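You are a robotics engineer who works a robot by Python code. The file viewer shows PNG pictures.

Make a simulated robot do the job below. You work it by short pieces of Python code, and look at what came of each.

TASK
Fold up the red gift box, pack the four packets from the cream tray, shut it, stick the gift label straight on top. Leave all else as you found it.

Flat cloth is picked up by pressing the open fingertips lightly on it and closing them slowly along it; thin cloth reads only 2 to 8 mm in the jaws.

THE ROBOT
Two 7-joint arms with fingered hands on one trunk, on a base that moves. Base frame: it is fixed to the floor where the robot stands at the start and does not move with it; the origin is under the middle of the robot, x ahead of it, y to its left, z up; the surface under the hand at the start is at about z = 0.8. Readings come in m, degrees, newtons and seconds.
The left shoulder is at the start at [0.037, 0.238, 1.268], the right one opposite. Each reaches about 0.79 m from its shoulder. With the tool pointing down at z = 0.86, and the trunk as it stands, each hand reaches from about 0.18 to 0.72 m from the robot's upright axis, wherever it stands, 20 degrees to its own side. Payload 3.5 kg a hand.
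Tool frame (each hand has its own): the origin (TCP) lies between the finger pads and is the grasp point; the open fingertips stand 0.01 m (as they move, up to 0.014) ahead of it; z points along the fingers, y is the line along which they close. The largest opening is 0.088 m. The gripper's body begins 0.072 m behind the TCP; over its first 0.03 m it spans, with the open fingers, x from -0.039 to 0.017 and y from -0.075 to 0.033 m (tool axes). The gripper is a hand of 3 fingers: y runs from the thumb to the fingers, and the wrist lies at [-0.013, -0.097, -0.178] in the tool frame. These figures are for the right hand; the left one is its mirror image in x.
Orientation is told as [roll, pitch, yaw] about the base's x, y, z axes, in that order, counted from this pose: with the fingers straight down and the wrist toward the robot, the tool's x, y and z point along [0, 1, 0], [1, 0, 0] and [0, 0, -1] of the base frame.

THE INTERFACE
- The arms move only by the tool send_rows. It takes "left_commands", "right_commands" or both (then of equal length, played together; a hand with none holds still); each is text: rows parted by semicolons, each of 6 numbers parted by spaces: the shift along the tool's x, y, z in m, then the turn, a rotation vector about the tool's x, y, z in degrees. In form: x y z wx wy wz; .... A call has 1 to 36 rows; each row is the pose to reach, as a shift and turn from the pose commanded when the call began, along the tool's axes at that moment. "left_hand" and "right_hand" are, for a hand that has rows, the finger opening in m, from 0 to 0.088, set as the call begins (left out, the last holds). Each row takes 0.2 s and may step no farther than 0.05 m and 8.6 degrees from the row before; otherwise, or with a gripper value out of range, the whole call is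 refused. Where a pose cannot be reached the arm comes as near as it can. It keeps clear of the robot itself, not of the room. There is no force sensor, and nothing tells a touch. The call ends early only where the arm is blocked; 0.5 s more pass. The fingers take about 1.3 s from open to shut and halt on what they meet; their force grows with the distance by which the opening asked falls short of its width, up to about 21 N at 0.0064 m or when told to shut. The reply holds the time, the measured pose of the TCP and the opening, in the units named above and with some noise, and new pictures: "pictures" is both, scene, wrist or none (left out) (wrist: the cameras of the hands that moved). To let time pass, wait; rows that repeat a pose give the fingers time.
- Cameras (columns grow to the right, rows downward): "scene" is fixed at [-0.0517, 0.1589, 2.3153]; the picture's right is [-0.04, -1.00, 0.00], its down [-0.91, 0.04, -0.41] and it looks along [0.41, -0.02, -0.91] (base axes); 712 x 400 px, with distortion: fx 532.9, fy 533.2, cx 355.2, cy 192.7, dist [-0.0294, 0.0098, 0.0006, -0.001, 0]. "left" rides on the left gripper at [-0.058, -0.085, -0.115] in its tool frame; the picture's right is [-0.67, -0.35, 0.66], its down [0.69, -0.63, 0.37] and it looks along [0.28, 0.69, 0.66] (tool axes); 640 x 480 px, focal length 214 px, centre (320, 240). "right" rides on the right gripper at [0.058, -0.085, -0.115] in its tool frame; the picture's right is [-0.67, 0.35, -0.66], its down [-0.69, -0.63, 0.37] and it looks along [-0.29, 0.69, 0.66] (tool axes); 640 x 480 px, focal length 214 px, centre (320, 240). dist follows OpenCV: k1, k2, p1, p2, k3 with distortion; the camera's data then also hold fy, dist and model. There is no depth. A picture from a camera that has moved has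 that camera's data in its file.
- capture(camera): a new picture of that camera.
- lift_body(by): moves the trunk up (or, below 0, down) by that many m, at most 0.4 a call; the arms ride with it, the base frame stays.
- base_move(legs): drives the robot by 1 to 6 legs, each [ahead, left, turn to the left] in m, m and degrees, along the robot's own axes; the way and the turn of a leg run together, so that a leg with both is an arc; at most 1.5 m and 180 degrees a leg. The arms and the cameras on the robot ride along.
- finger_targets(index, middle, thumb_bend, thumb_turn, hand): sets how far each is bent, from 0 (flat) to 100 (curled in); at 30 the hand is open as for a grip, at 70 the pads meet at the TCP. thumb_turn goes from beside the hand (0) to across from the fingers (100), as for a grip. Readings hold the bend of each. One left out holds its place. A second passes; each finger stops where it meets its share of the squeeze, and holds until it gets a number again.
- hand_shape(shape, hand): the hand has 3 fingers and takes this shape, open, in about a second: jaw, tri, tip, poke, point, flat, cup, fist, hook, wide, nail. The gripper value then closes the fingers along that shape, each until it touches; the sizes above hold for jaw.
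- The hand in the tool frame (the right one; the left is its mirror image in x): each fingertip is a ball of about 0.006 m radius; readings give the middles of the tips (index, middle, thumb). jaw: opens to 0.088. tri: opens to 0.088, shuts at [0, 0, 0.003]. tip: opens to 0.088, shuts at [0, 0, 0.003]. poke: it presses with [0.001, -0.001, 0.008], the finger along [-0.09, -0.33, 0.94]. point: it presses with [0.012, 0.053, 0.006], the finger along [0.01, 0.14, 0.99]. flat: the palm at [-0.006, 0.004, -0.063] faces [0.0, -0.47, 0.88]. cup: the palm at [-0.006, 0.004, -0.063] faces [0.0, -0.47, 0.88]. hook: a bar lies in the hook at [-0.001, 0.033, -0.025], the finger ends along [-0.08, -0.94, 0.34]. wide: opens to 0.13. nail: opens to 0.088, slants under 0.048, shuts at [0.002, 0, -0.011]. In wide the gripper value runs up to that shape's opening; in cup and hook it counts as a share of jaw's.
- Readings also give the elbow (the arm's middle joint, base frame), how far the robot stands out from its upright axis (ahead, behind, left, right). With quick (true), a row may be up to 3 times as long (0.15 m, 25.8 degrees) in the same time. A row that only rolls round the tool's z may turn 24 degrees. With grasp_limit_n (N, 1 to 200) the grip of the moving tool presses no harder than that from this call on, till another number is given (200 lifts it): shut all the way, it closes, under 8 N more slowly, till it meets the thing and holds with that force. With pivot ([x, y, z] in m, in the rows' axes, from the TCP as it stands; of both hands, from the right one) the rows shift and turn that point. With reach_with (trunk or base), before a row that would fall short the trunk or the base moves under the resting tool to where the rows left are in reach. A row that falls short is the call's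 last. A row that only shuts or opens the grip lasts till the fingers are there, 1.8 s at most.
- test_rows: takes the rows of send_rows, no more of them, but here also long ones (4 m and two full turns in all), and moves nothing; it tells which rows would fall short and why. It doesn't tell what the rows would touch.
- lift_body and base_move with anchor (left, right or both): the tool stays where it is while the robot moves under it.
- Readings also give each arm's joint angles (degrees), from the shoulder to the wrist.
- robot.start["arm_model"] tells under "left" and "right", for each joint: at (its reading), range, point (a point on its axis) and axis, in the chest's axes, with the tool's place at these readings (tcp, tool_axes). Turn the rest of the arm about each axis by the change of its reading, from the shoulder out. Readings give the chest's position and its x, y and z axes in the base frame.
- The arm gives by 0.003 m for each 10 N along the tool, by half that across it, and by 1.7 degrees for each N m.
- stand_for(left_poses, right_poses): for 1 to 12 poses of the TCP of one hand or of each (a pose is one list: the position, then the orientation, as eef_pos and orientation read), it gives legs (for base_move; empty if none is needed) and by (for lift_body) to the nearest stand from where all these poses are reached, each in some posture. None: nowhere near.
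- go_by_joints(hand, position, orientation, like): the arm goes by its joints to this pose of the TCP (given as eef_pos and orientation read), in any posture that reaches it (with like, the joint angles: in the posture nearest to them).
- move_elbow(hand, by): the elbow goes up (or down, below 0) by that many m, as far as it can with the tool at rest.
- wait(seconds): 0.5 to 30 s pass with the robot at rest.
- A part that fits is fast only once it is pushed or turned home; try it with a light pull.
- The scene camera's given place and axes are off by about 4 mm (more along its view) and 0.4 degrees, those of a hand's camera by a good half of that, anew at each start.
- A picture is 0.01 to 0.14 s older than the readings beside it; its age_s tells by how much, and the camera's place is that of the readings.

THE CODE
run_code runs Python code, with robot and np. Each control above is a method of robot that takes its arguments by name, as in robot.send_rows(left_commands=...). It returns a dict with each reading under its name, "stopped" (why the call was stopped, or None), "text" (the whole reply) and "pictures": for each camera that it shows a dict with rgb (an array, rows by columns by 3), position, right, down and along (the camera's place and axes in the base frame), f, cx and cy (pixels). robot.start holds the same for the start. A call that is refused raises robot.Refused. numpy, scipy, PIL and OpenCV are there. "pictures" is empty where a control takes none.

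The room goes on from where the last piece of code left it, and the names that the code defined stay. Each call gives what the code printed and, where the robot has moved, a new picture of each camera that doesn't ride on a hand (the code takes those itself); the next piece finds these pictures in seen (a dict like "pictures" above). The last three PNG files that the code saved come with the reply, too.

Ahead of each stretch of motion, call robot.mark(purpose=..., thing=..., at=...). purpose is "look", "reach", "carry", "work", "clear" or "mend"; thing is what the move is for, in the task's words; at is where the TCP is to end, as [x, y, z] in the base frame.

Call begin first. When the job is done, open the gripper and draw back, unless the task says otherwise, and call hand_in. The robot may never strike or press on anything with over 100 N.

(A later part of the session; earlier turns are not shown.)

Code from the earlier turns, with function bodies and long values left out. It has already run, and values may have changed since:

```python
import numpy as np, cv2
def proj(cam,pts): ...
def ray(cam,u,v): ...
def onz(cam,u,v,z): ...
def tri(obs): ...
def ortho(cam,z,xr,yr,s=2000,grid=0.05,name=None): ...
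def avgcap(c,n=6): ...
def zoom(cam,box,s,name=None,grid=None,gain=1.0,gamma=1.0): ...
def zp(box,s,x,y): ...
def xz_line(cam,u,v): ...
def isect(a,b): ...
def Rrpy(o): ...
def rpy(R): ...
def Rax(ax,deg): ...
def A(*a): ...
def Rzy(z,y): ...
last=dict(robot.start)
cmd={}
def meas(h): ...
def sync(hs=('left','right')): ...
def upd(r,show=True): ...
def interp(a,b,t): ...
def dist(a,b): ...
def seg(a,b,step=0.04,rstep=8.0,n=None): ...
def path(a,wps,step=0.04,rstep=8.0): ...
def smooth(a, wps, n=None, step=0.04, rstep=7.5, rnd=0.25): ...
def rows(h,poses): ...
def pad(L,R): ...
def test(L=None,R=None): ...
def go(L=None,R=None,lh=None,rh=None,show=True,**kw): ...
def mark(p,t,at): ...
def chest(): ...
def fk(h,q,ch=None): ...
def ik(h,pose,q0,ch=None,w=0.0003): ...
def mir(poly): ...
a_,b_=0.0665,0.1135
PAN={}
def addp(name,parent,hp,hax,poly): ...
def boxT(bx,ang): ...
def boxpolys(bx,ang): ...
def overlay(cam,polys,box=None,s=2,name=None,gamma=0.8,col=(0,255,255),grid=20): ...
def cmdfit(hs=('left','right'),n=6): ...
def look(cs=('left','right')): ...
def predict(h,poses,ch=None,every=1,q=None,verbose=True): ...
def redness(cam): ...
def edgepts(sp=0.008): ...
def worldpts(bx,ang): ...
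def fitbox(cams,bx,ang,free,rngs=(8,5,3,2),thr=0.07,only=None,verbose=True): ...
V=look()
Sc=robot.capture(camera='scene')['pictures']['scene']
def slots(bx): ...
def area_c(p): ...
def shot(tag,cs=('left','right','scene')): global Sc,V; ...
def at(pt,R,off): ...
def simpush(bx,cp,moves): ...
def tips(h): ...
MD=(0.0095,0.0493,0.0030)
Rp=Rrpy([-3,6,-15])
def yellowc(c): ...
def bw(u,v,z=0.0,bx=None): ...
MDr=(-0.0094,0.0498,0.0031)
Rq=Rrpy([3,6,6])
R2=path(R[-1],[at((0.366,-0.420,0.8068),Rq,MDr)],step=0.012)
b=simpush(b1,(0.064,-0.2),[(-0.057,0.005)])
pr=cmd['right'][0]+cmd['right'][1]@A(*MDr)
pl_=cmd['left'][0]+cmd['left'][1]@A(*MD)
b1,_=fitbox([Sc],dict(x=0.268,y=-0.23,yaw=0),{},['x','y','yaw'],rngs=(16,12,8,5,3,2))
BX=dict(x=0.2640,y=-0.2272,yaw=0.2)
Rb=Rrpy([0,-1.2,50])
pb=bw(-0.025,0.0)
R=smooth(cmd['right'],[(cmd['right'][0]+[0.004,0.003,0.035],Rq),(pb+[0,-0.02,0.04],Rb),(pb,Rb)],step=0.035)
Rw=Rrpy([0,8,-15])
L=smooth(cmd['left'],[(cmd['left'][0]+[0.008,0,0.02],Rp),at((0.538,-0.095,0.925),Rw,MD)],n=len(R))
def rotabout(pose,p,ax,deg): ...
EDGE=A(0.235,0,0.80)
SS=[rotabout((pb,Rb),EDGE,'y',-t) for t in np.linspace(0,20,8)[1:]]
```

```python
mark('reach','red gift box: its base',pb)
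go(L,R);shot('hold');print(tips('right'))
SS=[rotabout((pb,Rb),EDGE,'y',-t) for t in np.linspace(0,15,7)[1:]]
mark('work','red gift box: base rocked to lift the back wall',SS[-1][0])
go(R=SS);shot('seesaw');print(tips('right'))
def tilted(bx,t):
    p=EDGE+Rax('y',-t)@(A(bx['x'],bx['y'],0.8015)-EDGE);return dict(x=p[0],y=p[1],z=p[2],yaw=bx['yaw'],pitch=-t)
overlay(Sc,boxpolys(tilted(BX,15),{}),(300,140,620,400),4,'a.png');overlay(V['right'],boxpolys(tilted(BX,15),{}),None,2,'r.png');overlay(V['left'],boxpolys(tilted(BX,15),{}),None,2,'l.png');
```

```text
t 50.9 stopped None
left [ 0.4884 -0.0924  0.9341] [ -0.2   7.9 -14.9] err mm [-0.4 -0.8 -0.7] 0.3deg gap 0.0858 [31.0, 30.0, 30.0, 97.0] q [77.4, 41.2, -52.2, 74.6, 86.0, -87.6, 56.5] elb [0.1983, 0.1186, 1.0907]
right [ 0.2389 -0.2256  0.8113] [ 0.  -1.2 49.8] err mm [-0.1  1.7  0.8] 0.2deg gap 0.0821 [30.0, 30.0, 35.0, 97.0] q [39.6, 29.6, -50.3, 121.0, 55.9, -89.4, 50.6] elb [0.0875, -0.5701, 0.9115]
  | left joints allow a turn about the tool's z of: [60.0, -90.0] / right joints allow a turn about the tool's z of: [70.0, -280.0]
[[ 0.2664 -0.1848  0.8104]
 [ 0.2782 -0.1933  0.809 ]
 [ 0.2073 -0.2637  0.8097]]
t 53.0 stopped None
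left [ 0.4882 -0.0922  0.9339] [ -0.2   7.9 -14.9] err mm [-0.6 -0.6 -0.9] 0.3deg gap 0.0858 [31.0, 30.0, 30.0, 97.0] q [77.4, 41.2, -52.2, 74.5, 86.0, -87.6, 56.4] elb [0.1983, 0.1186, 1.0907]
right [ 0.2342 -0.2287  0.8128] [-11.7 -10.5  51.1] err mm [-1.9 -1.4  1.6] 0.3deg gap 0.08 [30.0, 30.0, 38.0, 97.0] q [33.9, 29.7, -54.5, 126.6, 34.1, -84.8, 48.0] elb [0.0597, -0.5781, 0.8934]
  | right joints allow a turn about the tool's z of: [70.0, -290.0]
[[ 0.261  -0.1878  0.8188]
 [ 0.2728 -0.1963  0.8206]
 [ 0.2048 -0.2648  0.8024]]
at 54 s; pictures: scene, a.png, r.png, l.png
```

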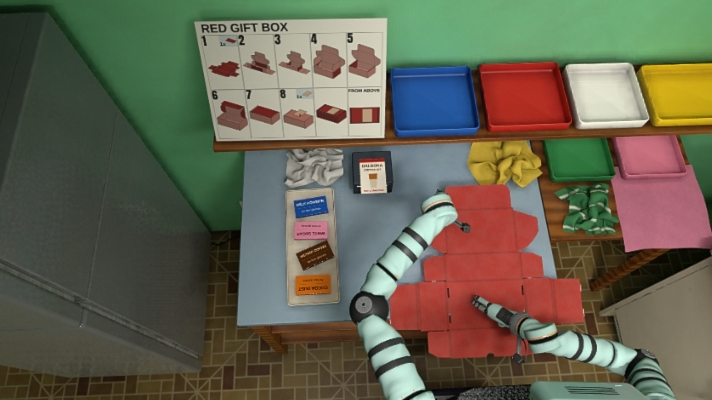

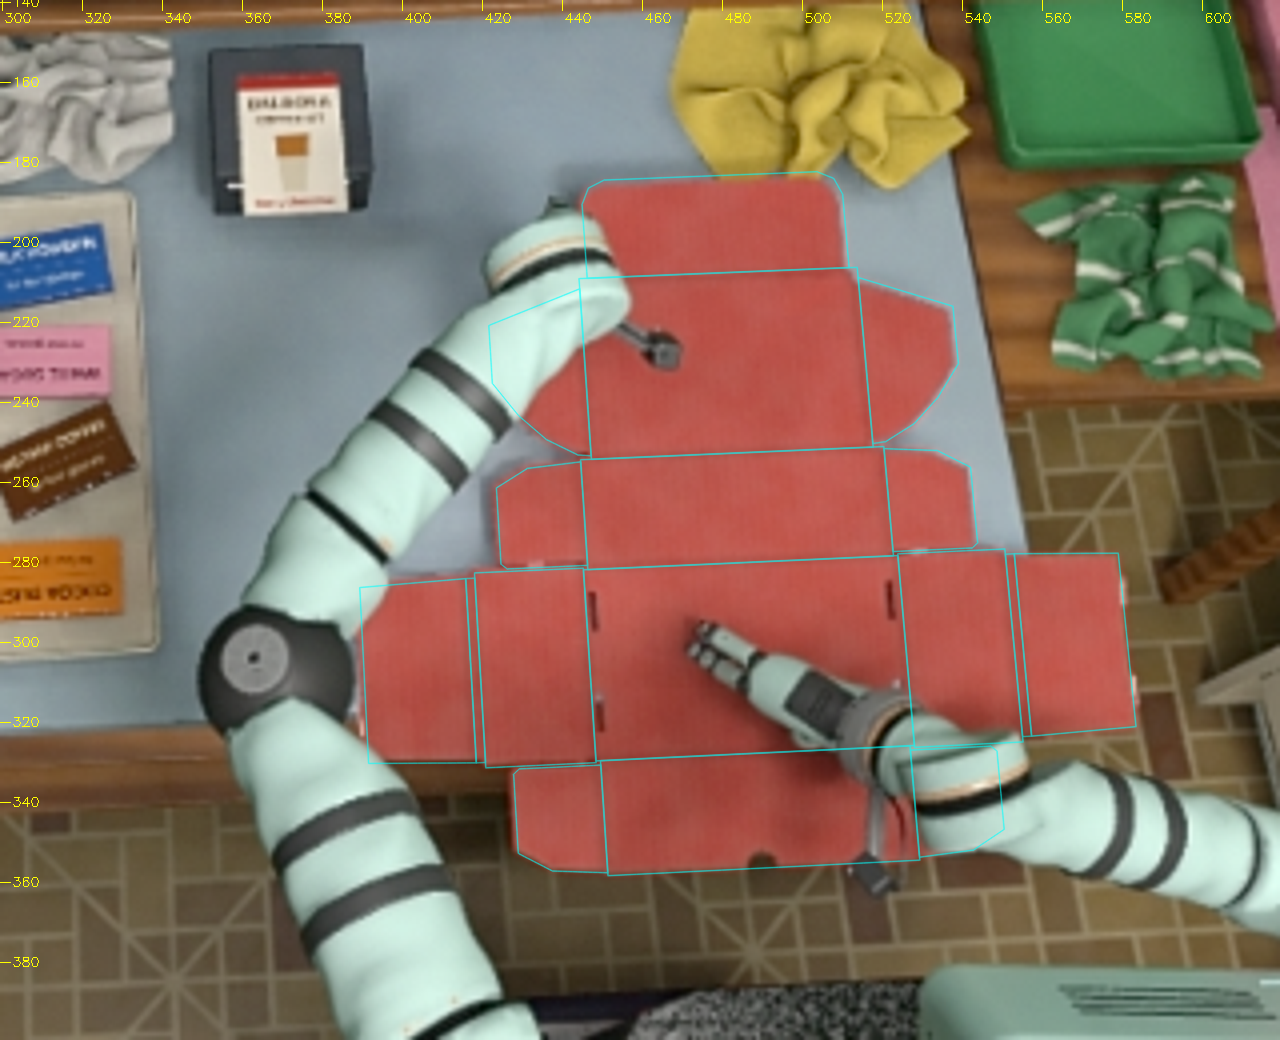

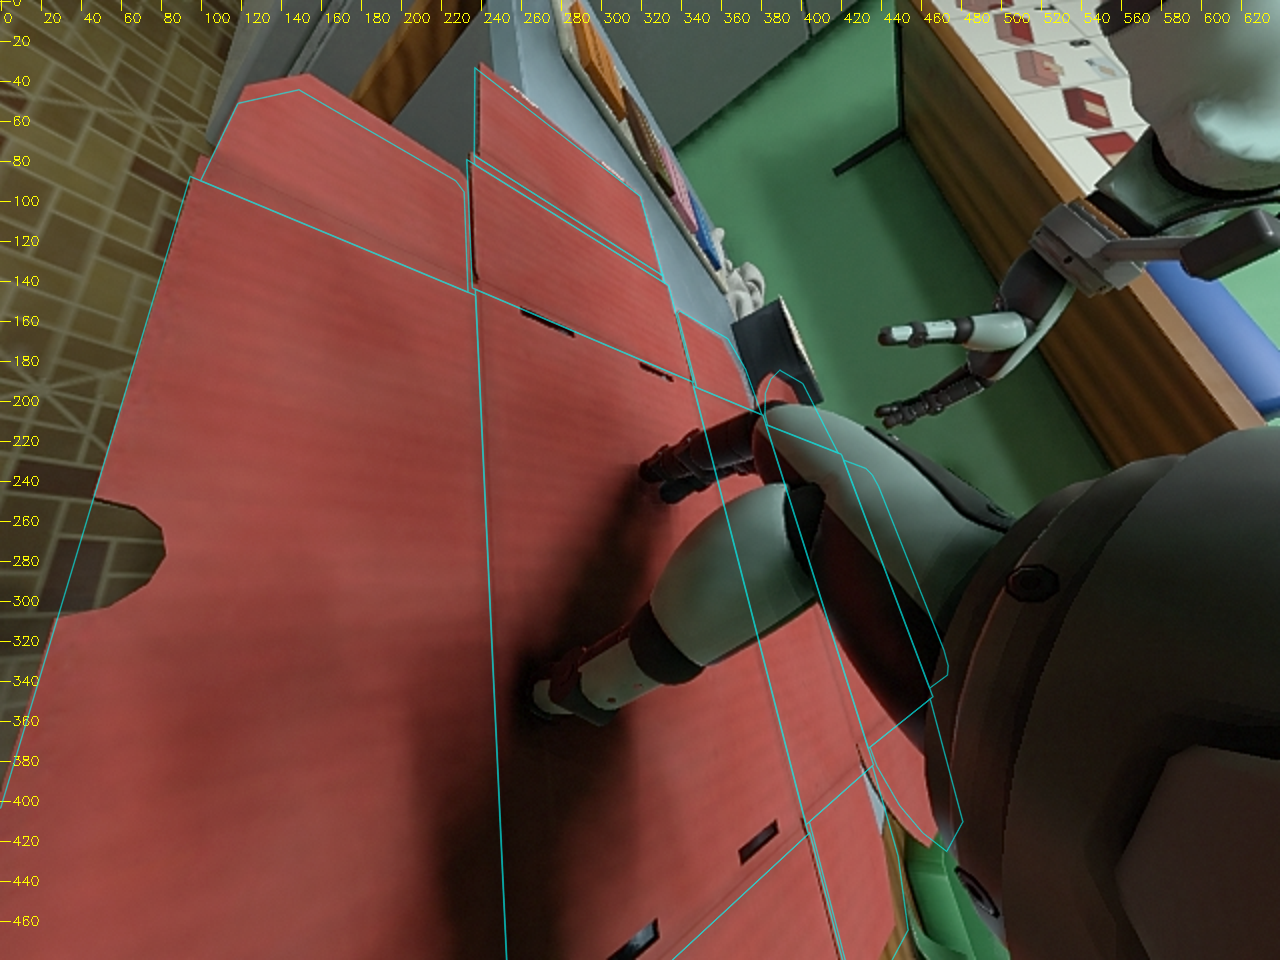

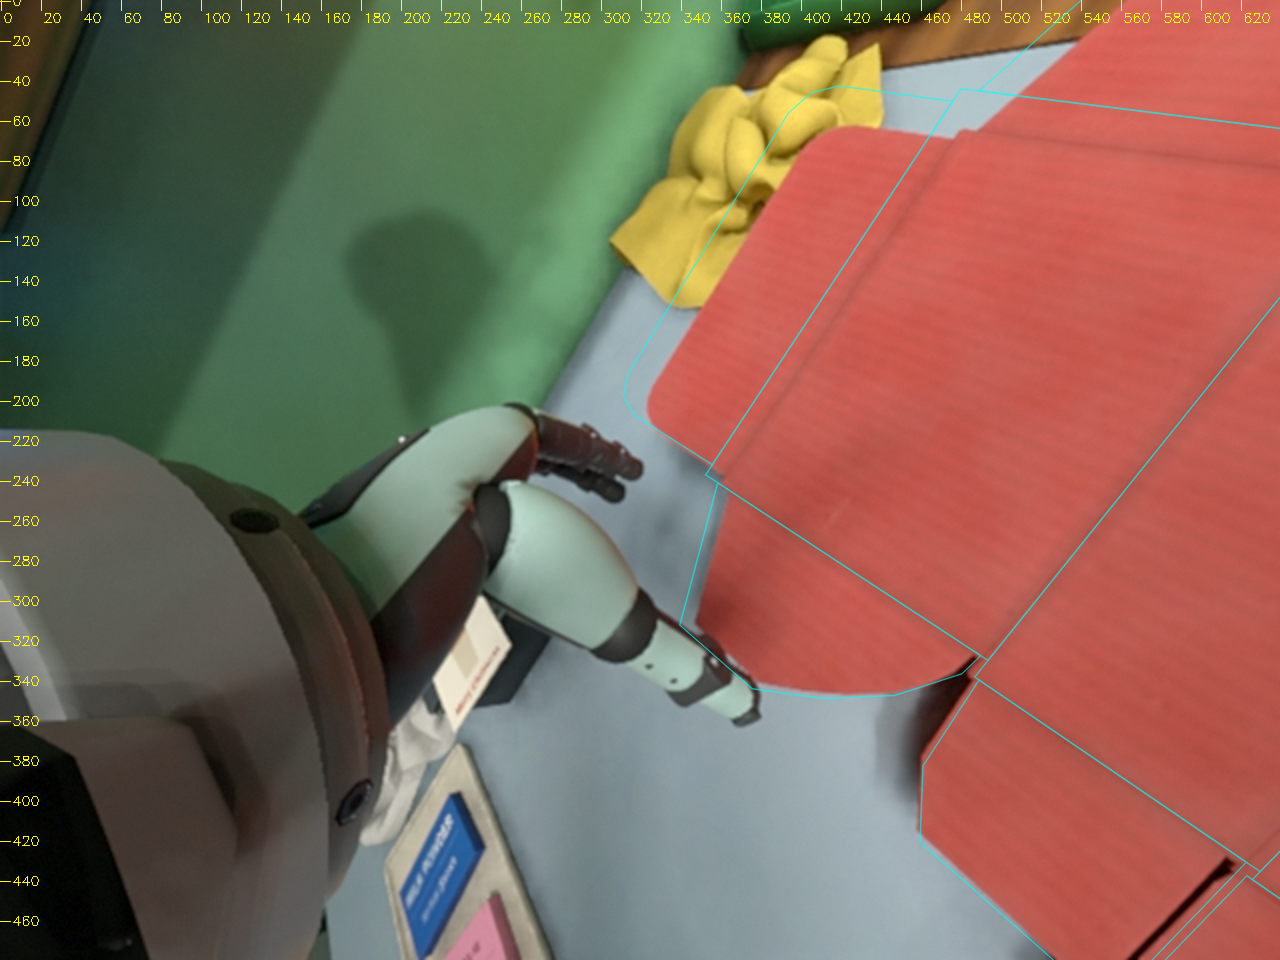

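```python
bt,ang=fitbox([Sc,V['left'],V['right']],tilted(BX,15),dict(B=-2,lid=-1.5),['x','y','z','yaw','pitch','B','lid','F','SL','SR'],rngs=(12,8,5,3,2))
T=boxT(bt,ang)
def pw(n,u,v,z=0.0,T_=None):
    R,t=(T_ or T)[n];return R@A(u,v,z)+t
print(pw('dL',0.268,0.1025),pw('dL',0.262,0.12),pw('tuck',0.3475,0),pw('base',a_,0),pw('base',-0.029,0))
overlay(V['left'],boxpolys(bt,ang),None,2,'l.png');zoom(V['right'],(420,60,640,240),6,'r.png',gamma=0.6)
# finger links of the left hand from its screws
pL,RL=meas('left');c=V['left']
def totool(c,u,v,xp,pose):
    d=pose[1].T@ray(c,u,v);o=pose[1].T@(c['position']-pose[0]);return o+d*(xp-o[0])/d[0]
for nm,uv,xp in(('PIP',(296.5,217),-0.016),('DIP',(311,225),-0.0135),('tip',(316,235),-0.005)): print(nm,totool(c,*uv,xp,(pL,RL)))
```

```text
fit {'x': 0.2613, 'y': -0.2253, 'z': 0.8105, 'yaw': -0.087, 'pitch': -13.0149} {'B': -1.9, 'lid': -2.4, 'F': -6.1, 'SL': -0.1, 'SR': 6.8} n [95, 47, 85] med 0.40
[ 0.5249 -0.1232  0.8592] [ 0.519  -0.1056  0.8583] [ 0.6033 -0.2258  0.8712] [ 0.3261 -0.2254  0.8255] [ 0.2331 -0.2252  0.804 ]
PIP [-0.016   0.0301 -0.0352]
DIP [-0.0135  0.0385 -0.0145]
tip [-0.005  0.047  0.004]
at 54 s; pictures: l.png, r.png
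```

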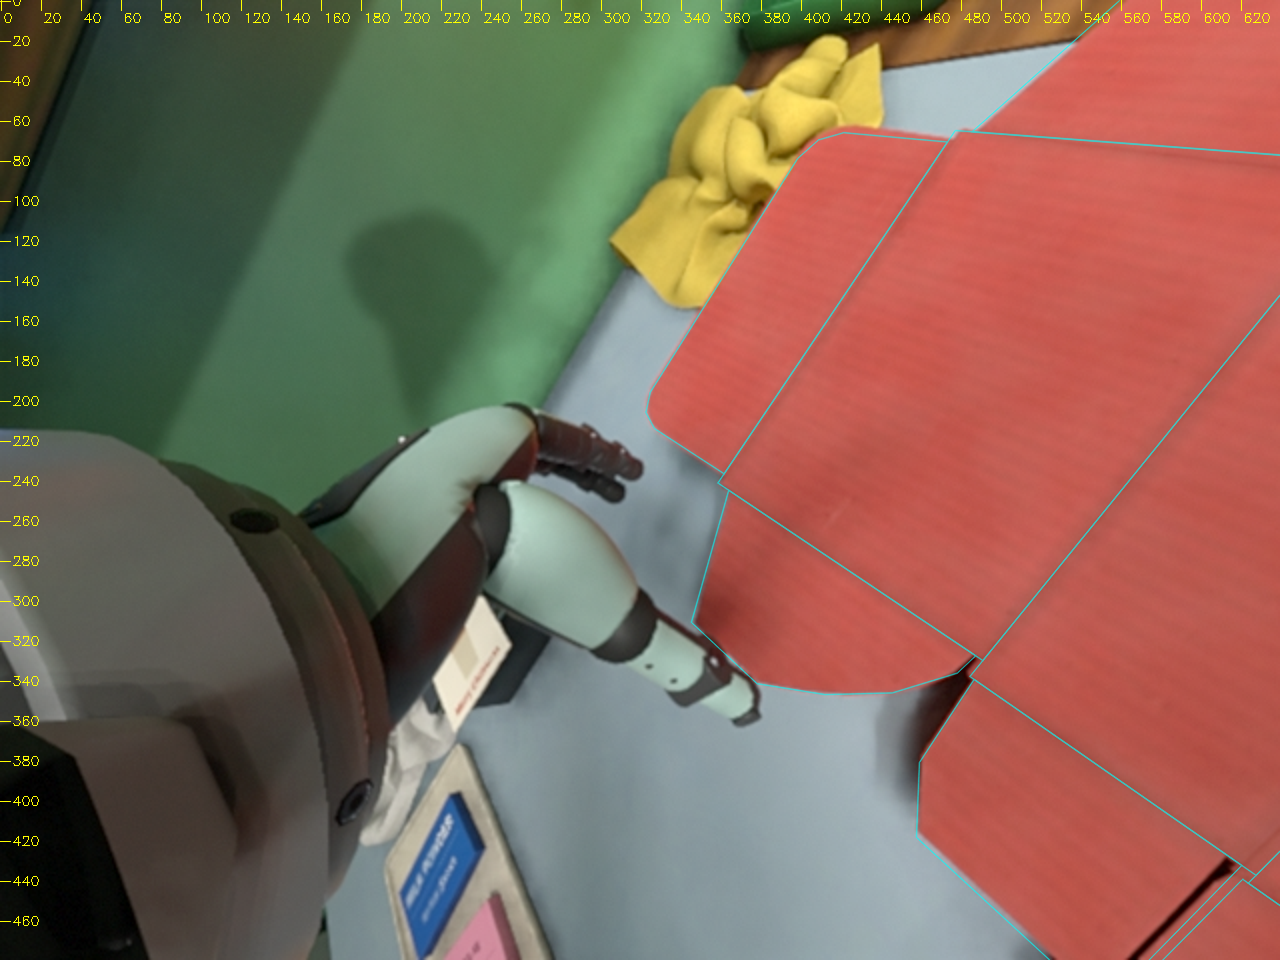

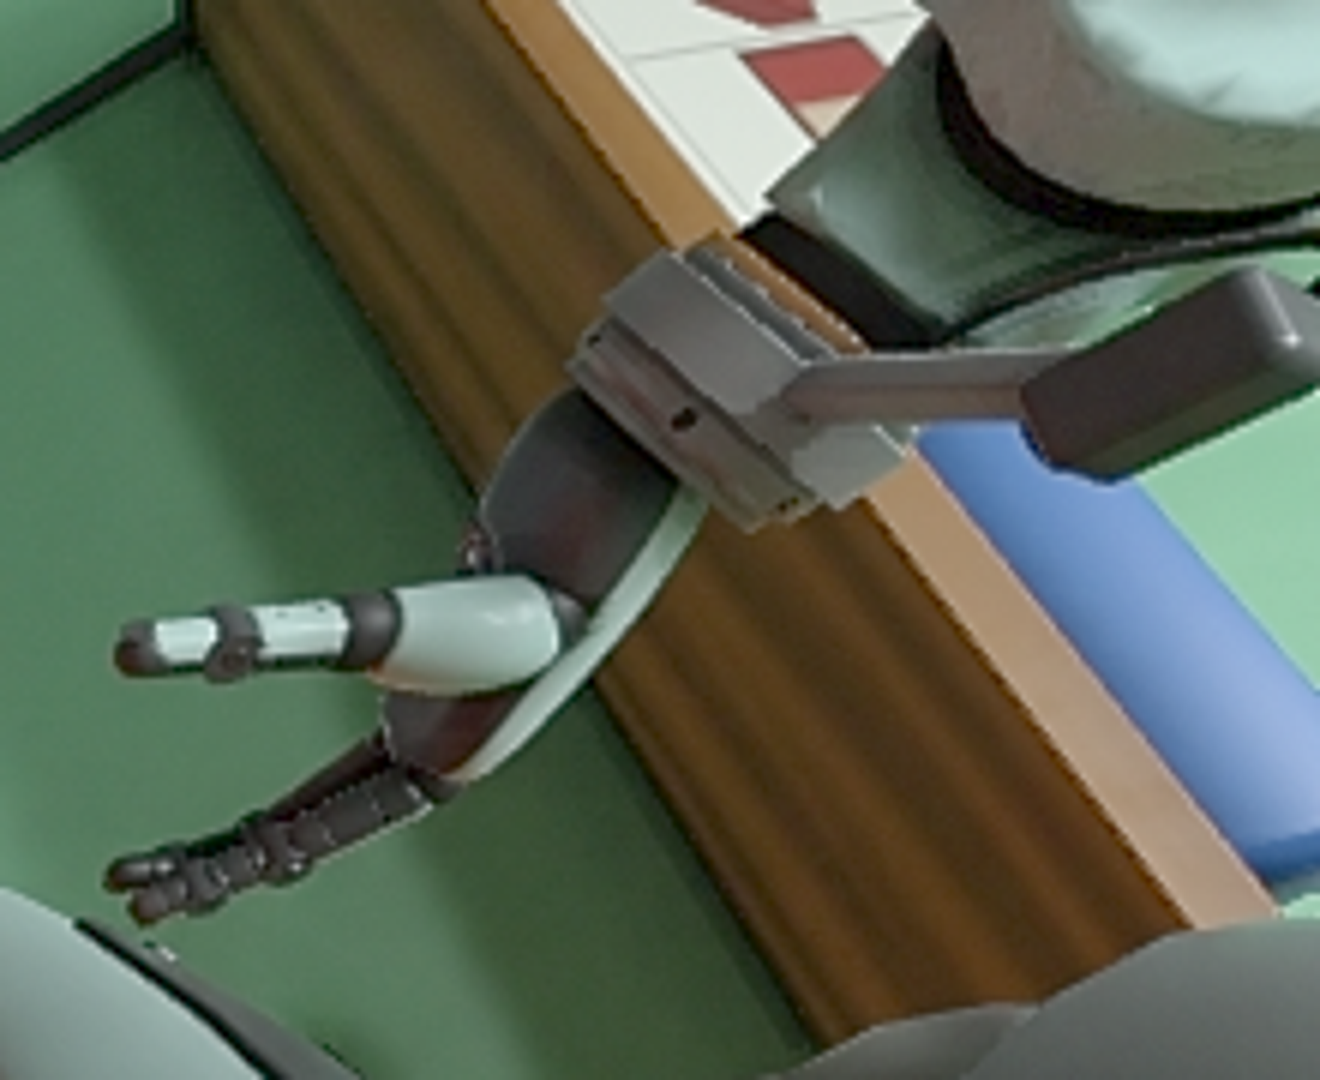

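```python
mark('reach','red gift box: edge of the lid flap',[0.49,-0.097,0.84])
r=robot.hand_shape(shape='hook',hand='left');upd(r);print(last['left_fingertips'])
shot('hook');zoom(V['right'],(420,60,640,240),6,'r.png',gamma=0.6);zoom(V['left'],(0,0,640,480),2,'l.png',gamma=0.7);
```

```text
t 55.3 stopped None
left [ 0.4883 -0.0919  0.9338] [ -0.2   7.9 -14.9] err mm [-0.5 -0.3 -1. ] 0.3deg gap 0.04 [57.0, 48.0, 34.0, 16.0] q [77.4, 41.2, -52.2, 74.5, 86.0, -87.6, 56.4] elb [0.1983, 0.1186, 1.0907]
right [ 0.2343 -0.2282  0.8128] [-11.6 -10.4  51. ] err mm [-1.8 -0.9  1.6] 0.4deg gap 0.0782 [30.0, 30.0, 38.0, 97.0] q [33.9, 29.7, -54.5, 126.6, 34.1, -84.9, 48.1] elb [0.0597, -0.5781, 0.8934]
[[-0.0069, 0.0289, -0.0129], [0.0091, 0.0337, -0.0072], [-0.0421, 0.0408, -0.0348]]
at 56 s; pictures: scene, r.png, l.png
```

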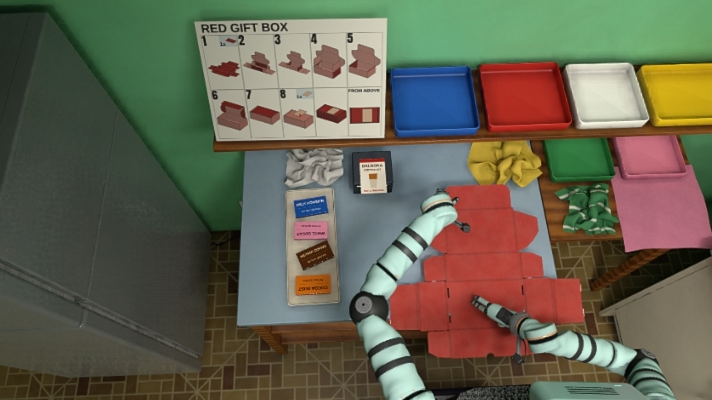

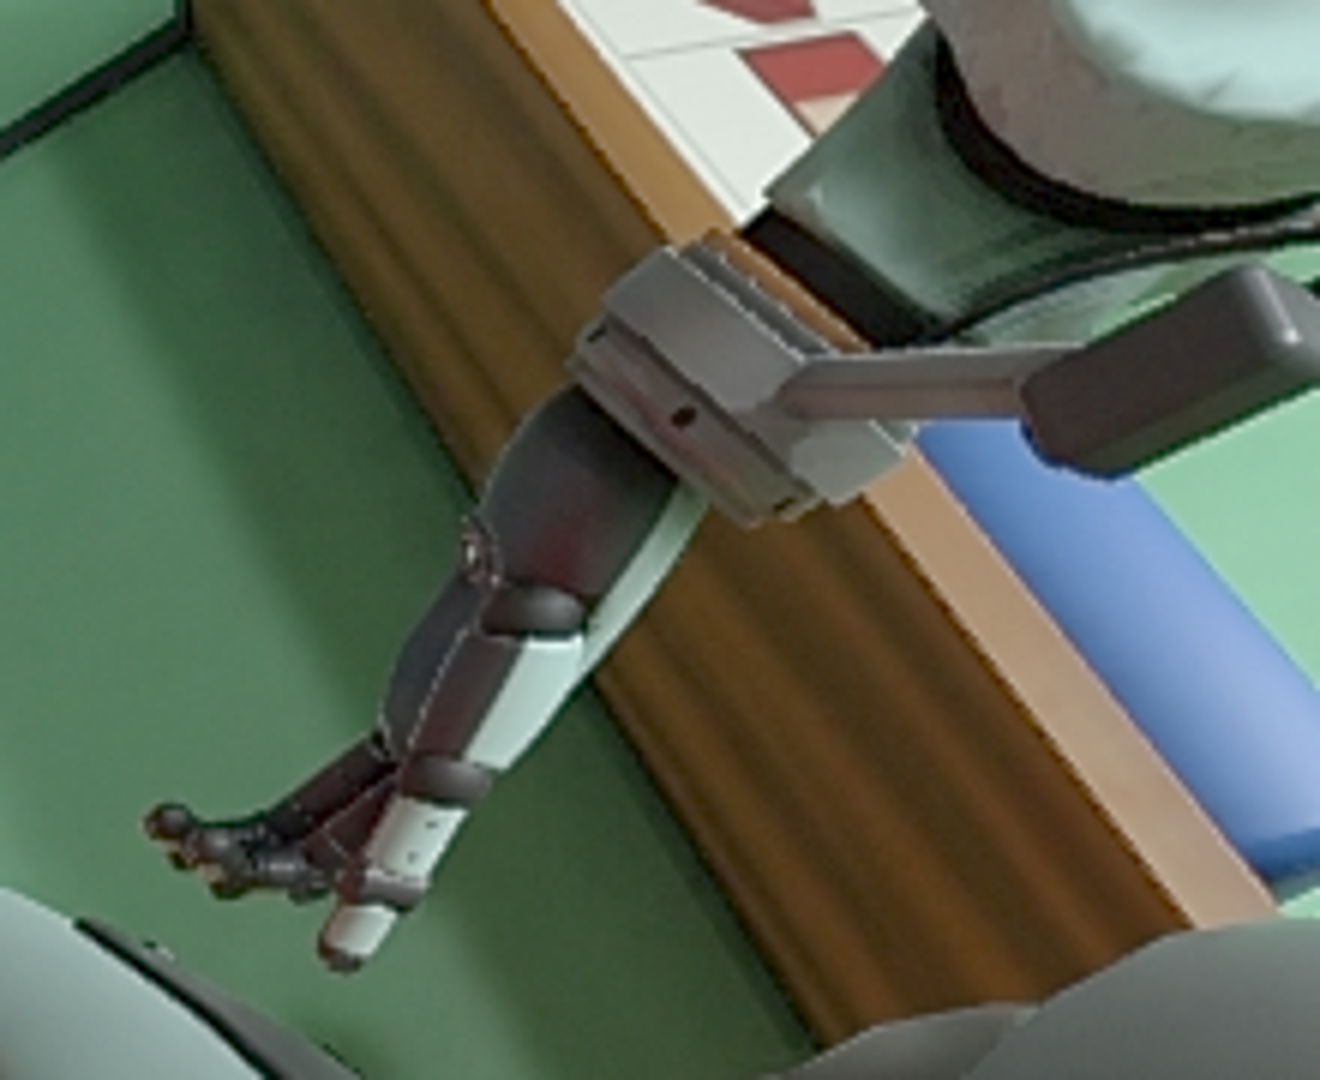

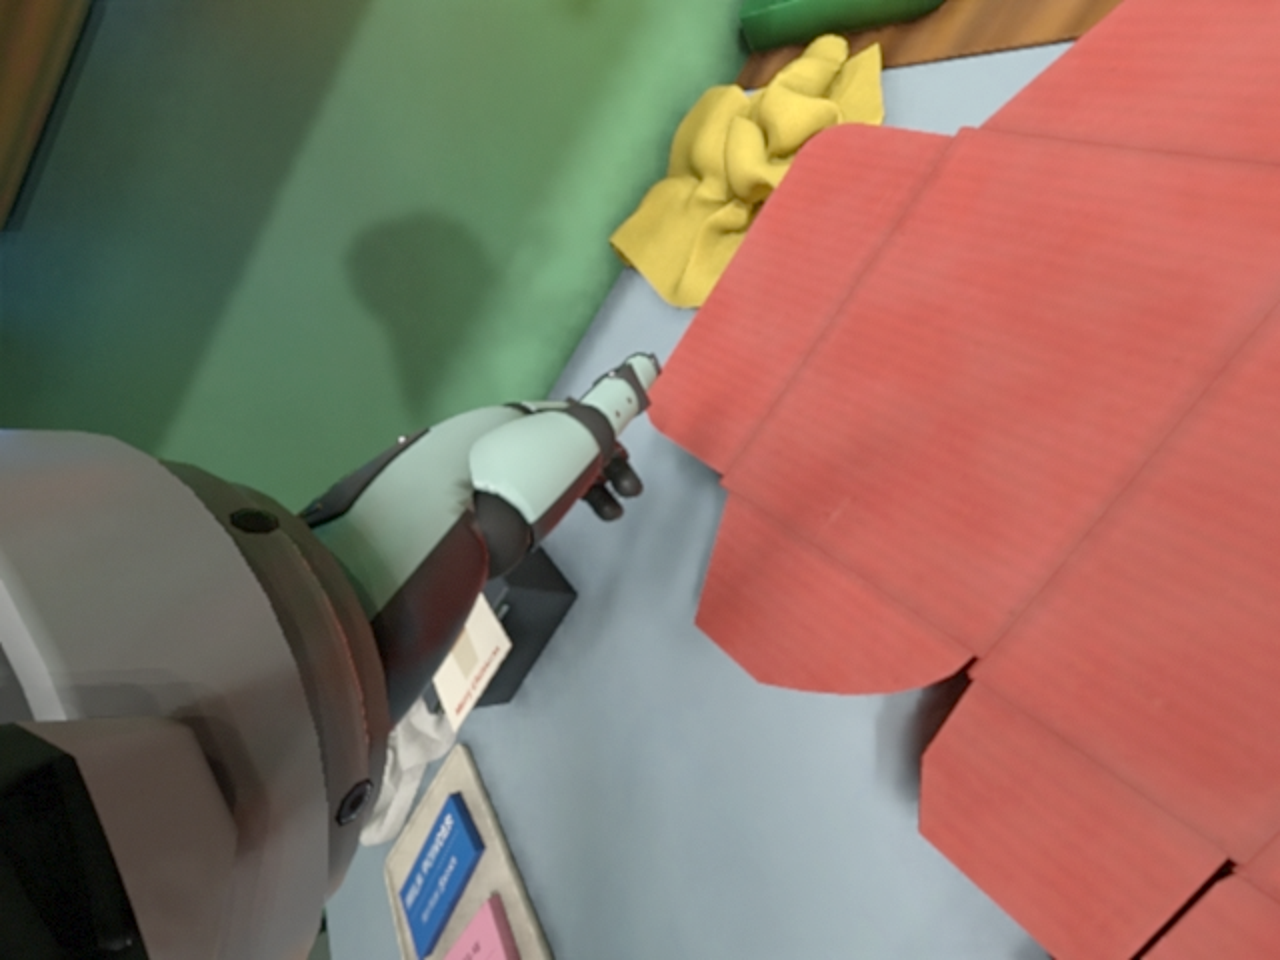

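```python
r=robot.finger_targets(thumb_bend=15,thumb_turn=97,hand='left');upd(r);print(last['left_fingertips'])
shot('hook2');zoom(V['right'],(420,60,640,240),6,'r.png',gamma=0.6);zoom(V['left'],(200,140,460,400),4,'l.png',gamma=0.6);
```

```text
t 59.1 stopped None
left [ 0.4883 -0.092   0.9338] [ -0.2   7.9 -14.9] err mm [-0.5 -0.4 -1. ] 0.3deg gap 0.0683 [60.0, 53.0, 33.0, 36.0] q [77.4, 41.2, -52.2, 74.5, 86.0, -87.6, 56.4] elb [0.1983, 0.1186, 1.0907]
right [ 0.2343 -0.2283  0.8128] [-11.6 -10.4  51. ] err mm [-1.8 -1.   1.6] 0.4deg gap 0.0782 [30.0, 30.0, 38.0, 97.0] q [33.9, 29.7, -54.5, 126.6, 34.1, -84.9, 48.1] elb [0.0597, -0.5781, 0.8934]
[[-0.0076, 0.0281, -0.0148], [0.0093, 0.0308, -0.0089], [-0.0669, -0.0297, -0.0204]]
at 60 s; pictures: scene, r.png, l.png
```

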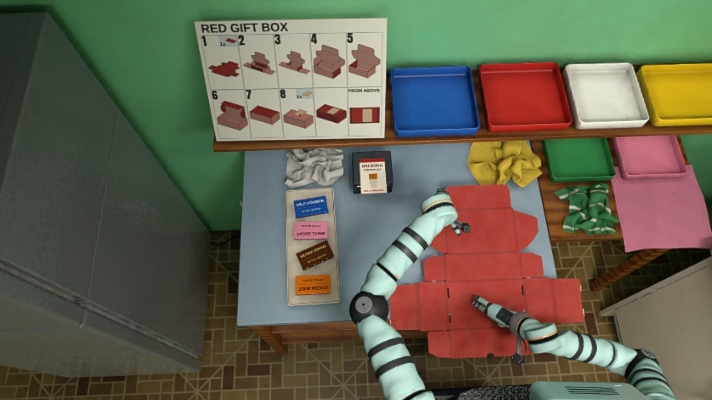

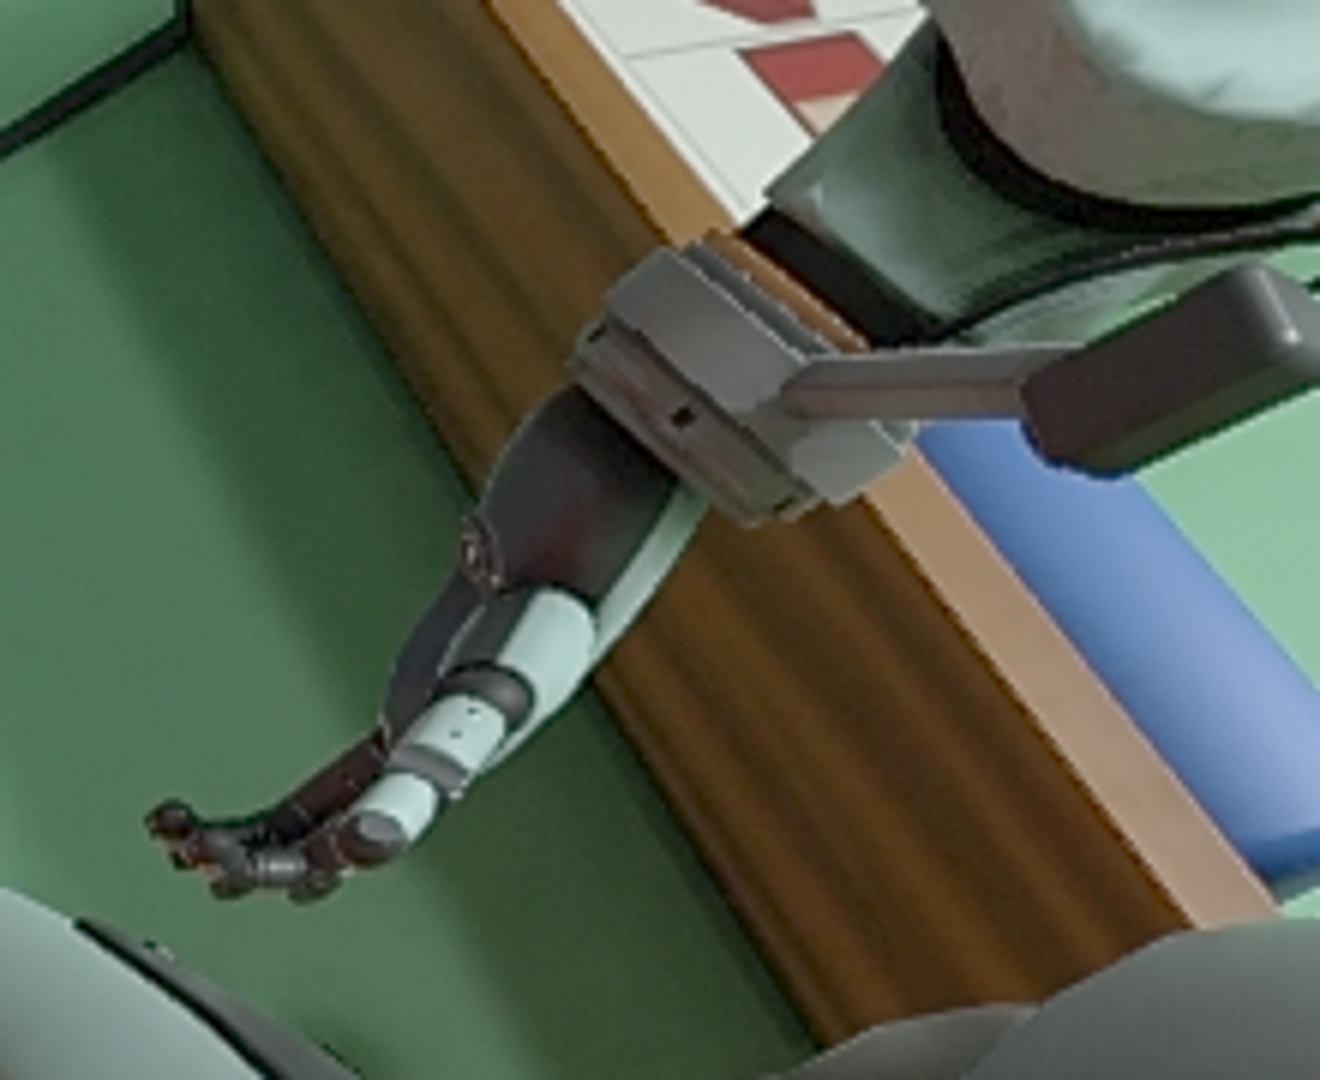

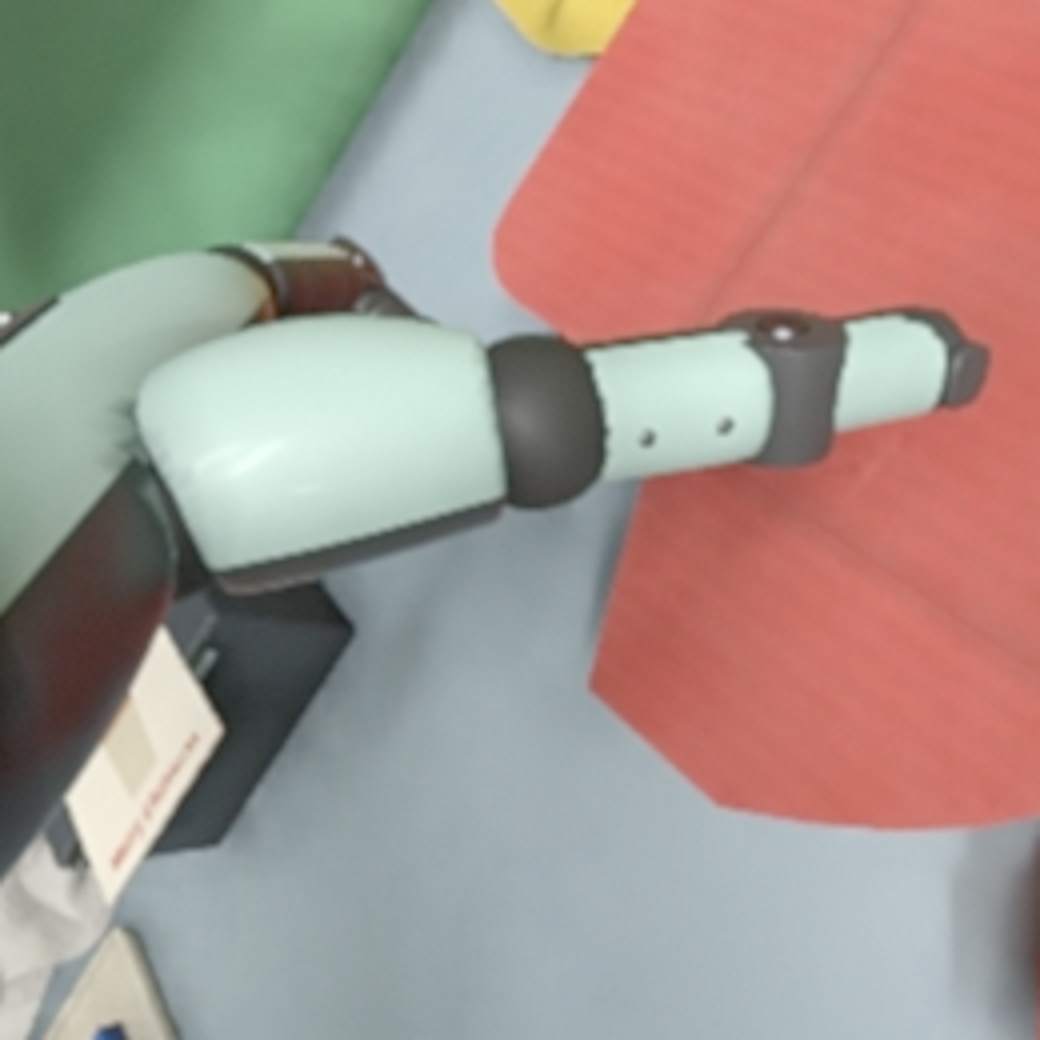

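```python
def handcaps(h,pose,tp=None,hook=False):
    tp=np.array(tp if tp is not None else last[h+'_fingertips'],float).copy();m=A(1,1,1) if h=='right' else A(-1,1,1)
    tp=tp*m;C=[]
    C.append(('wrist',A(-.013,-.097,-.178),A(-.013,-.105,-.188),.055))
    C.append(('flange',A(-.013,-.062,-.131),A(-.013,-.075,-.149),.042))
    C.append(('palm',A(-.006,-.04,-.105),A(-.002,.022,-.068),.021))
    C.append(('cam',A(.058,-.085,-.115),A(.069,-.111,-.140),.015))
    C.append(('brk',A(.02,-.07,-.135),A(.06,-.095,-.125),.008))
    for nm,mc,t in(('index',A(.011,.032,-.062),tp[0]),('middle',A(-.012,.033,-.064),tp[1])):
        d=t-mc;l=np.linalg.norm(d);bul=np.sqrt(max(0.071**2-l*l,0))*0.42;n=A(0,d[2],-d[1]);n/=np.linalg.norm(n)
        p1=mc+d*.42+n*bul;p2=mc+d*.76+n*bul*.75
        C+=[(nm+'1',mc,p1,.009),(nm+'2',p1,p2,.0075),(nm+'3',p2,t,.0062)]
    tb=A(.004,-.026,-.080);d=tp[2]-tb;tm=tb+d*.5+A(0,-.004,0)
    C+=[('thumb1',tb,tb+(tm-tb)*.7,.0145),('thumb2',tb+(tm-tb)*.7,tm,.010),('thumb3',tm,tp[2],.0068)]
    return [(n,pose[1]@(a*m)+pose[0],pose[1]@(b*m)+pose[0],r) for n,a,b,r in C]
GP={}
for n,v in PAN.items():
    P_=v[3][:,:2];gg=np.stack(np.meshgrid(np.arange(P_[:,0].min(),P_[:,0].max(),.004),np.arange(P_[:,1].min(),P_[:,1].max(),.004)),-1).reshape(-1,2)
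    k=np.array([cv2.pointPolygonTest(P_.astype(np.float32),(float(x),float(y)),False)>=0 for x,y in gg]);ee=np.vstack([np.linspace(P_[i],P_[(i+1)%len(P_)],int(np.linalg.norm(P_[i]-P_[(i+1)%len(P_)])/.003)+2) for i in range(len(P_))])
    q=np.vstack([gg[k],ee]);GP[n]=np.c_[q,np.zeros(len(q))]
def segd(P_,a,b):
    d=b-a;t=np.clip((P_-a)@d/(d@d),0,1);return np.linalg.norm(P_-a-t[:,None]*d,axis=1)
def clear(h,pose,bx,ang,tp=None,lim=0.008,skip=()):
    T=boxT(bx,ang);W={n:GP[n]@T[n][0].T+T[n][1] for n in GP if n not in skip};o=[]
    for nm,a,b,r in handcaps(h,pose,tp):
        for n,P_ in W.items():
            d=segd(P_,a,b).min()-r-0.001
            if d<lim:o.append((round(d*1000),nm,n))
        s=np.linspace(a,b,6);q=np.c_[np.clip(s[:,0],.235,.81),np.clip(s[:,1],-.445,.48),np.clip(s[:,2],.72,.8)];d=np.linalg.norm(s-q,axis=1).min()-r
        if d<lim:o.append((round(d*1000),nm,'TABLE'))
    return ' '.join('%s/%s:%d'%(a,b,d) for d,a,b in sorted(o))
def handgap(pl,pr,tl=None,tr=None):
    o=[]
    for n1,a,b,r in handcaps('left',pl,tl):
        for n2,c,d,r2 in handcaps('right',pr,tr): o.append((segd(np.linspace(a,b,8),c,d).min()-r-r2,n1,n2))
    return min(o)
IXh=tuple(last['left_fingertips'][0])
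yv=-0.104
Rk=Rrpy([0,15,-5])
LA=smooth(cmd['left'],[at((0.537,yv,0.885),Rk,IXh),at((0.536,yv,0.842),Rk,IXh),at((0.509,yv,0.842),Rk,IXh)],step=0.02,rnd=0.15)
for p in LA: print(np.round(p[0]+p[1]@A(*IXh),3),clear('left',p,bt,ang))
HB=bw(a_,0);HB[2]=0.8025
def arcL(th):
    r=np.interp(th,[20,55],[0.184,0.175]);pit=np.interp(th,[20,70,125],[15,5,-12]);yw=np.interp(th,[30,110],[-5,-32])
    t=np.radians(th);p=A(HB[0]+r*np.cos(t)+0.0085*np.sin(t),np.interp(th,[30,110],[yv,yv+0.004]),HB[2]+r*np.sin(t)-0.0085*np.cos(t))
    return at(p,Rrpy([0,pit,yw]),IXh)
Rb2=Rrpy([0,1.0,50]);pb2=pb.copy();pb2[2]=0.8095
for th in(20,40,60,80,100,110,120,130):
    p=arcL(th);a2=dict(B=th-6,lid=10)
    print(th,clear('left',p,BX,a2),'| R:',clear('right',(pb2,Rb2),BX,a2,skip=('base','F')),'| gap %.3f %s %s'%handgap(p,(pb2,Rb2)))
predict('left',LA+[arcL(t) for t in range(20,131,10)]);
```

```text
[ 0.52  -0.106  0.935] 
[ 0.526 -0.106  0.917] 
[ 0.532 -0.105  0.898] 
[ 0.536 -0.104  0.88 ] 
[ 0.536 -0.104  0.862] 
[ 0.534 -0.104  0.845] thumb3/lid:6
[ 0.517 -0.104  0.842] thumb3/lid:6
[ 0.509 -0.104  0.842] index2/dL:5 index1/lid:6 index3/dL:6 index1/dL:7 index2/lid:7 thumb3/lid:7
20 index3/dL:0 index2/dL:5 middle3/dL:7 | R: middle3/TABLE:-1 index3/TABLE:1 | gap 0.161 thumb3 middle1
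40 index3/dL:0 index1/lid:6 index2/dL:7 middle3/dL:7 | R: middle3/TABLE:-1 index3/TABLE:1 | gap 0.143 thumb3 middle1
60 index3/dL:0 index1/lid:7 | R: middle3/TABLE:-1 index3/TABLE:1 | gap 0.119 thumb3 palm
80 index3/dL:0 | R: middle3/TABLE:-1 index3/TABLE:1 | gap 0.106 thumb3 palm
100 index3/dL:1 | R: middle3/TABLE:-1 index3/TABLE:1 | gap 0.107 thumb3 palm
110 index3/dL:1 | R: middle3/TABLE:-1 index3/TABLE:1 | gap 0.113 thumb3 palm
120 index3/dL:1 | R: wrist/tuck:-31 wrist/lid:-18 flange/lid:-12 flange/tuck:-11 wrist/dR:-7 middle3/TABLE:-1 index3/TABLE:1 flange/dR:7 | gap 0.110 index3 palm
130 index3/dL:1 middle3/dL:6 | R: flange/lid:-43 wrist/tuck:-41 flange/tuck:-37 wrist/lid:-26 wrist/dR:-13 palm/lid:-7 flange/dR:-4 middle1/lid:-3 middle3/TABLE:-1 index3/TABLE:1 middle1/B:4 | gap 0.102 index2 palm
left max err 26.8mm 5.9deg elbow z min 0.845 end [-0.016  0.068  0.845] wrist z 1.032 1.14 q [  18.   12.   -1.  142.   81. -130.   44.]
at 60 s; pictures: none, as the robot has not moved
```

```python
def arcL(th):
    r=np.interp(th,[20,55],[0.184,0.175]);pit=np.interp(th,[20,70,125],[15,10,5]);yw=np.interp(th,[30,115],[-5,-45])
    t=np.radians(th);p=A(HB[0]+r*np.cos(t)+0.0085*np.sin(t),np.interp(th,[30,110],[yv,yv+0.004]),HB[2]+r*np.sin(t)-0.0085*np.cos(t))
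    return at(p,Rrpy([0,pit,yw]),IXh)
for th in(60,80,100,110,120,130):
    p=arcL(th);a2=dict(B=th-6,lid=10);print(th,clear('left',p,BX,a2))
predict('left',LA+[arcL(t) for t in range(20,131,10)])
mark('reach','red gift box: edge of the lid flap',LA[-1][0])
go(L=LA);shot('hooked');print(tips('left'))
bt2,ang2=fitbox([Sc,V['left'],V['right']],bt,ang,['x','y','yaw','B','lid'],rngs=(5,3,2))
overlay(V['left'],boxpolys(bt2,ang2),(200,140,460,400),4,'l.png',gamma=0.6);zoom(V['right'],(340,80,560,260),6,'r.png',gamma=0.6);
```

```text
60 index3/dL:0 index1/lid:6
80 index3/dL:0
100 index3/dL:1
110 index3/dL:1
120 index3/dL:1
130 index3/dL:1 middle3/dL:7
left max err 0.3mm 0.1deg elbow z min 1.049 end [0.072 0.261 1.066] wrist z 1.032 1.157 q [ 48.  69. -38. 142.  90. -88.  59.]
t 61.8 stopped None
left [ 0.4787 -0.0935  0.8341] [ 0.  15.  -5.2] err mm [-0.1  0.2 -0.9] 0.2deg gap 0.0739 [60.0, 53.0, 16.0, 94.0] q [72.6, 33.8, -56.4, 64.9, 80.2, -84.9, 63.1] elb [0.1972, 0.0909, 1.0482]
right [ 0.2344 -0.2285  0.8128] [-11.5 -10.4  51.1] err mm [-1.7 -1.2  1.6] 0.4deg gap 0.0792 [30.0, 30.0, 38.0, 97.0] q [33.9, 29.7, -54.5, 126.6, 34.1, -84.8, 48.0] elb [0.0597, -0.5781, 0.8934]
  | left joints allow a turn about the tool's z of: [60.0, -60.0]
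[[ 0.5089 -0.1039  0.8411]
 [ 0.5115 -0.0871  0.8347]
 [ 0.4205 -0.0919  0.8527]]
fit {'x': 0.2615, 'y': -0.2253, 'z': 0.8105, 'yaw': 0.0957, 'pitch': -13.0149} {'B': -0.8, 'lid': -2.8, 'F': -6.1, 'SL': -0.1, 'SR': 6.8} n [83, 22, 82] med 0.49
at 62 s; pictures: scene, l.png, r.png
```

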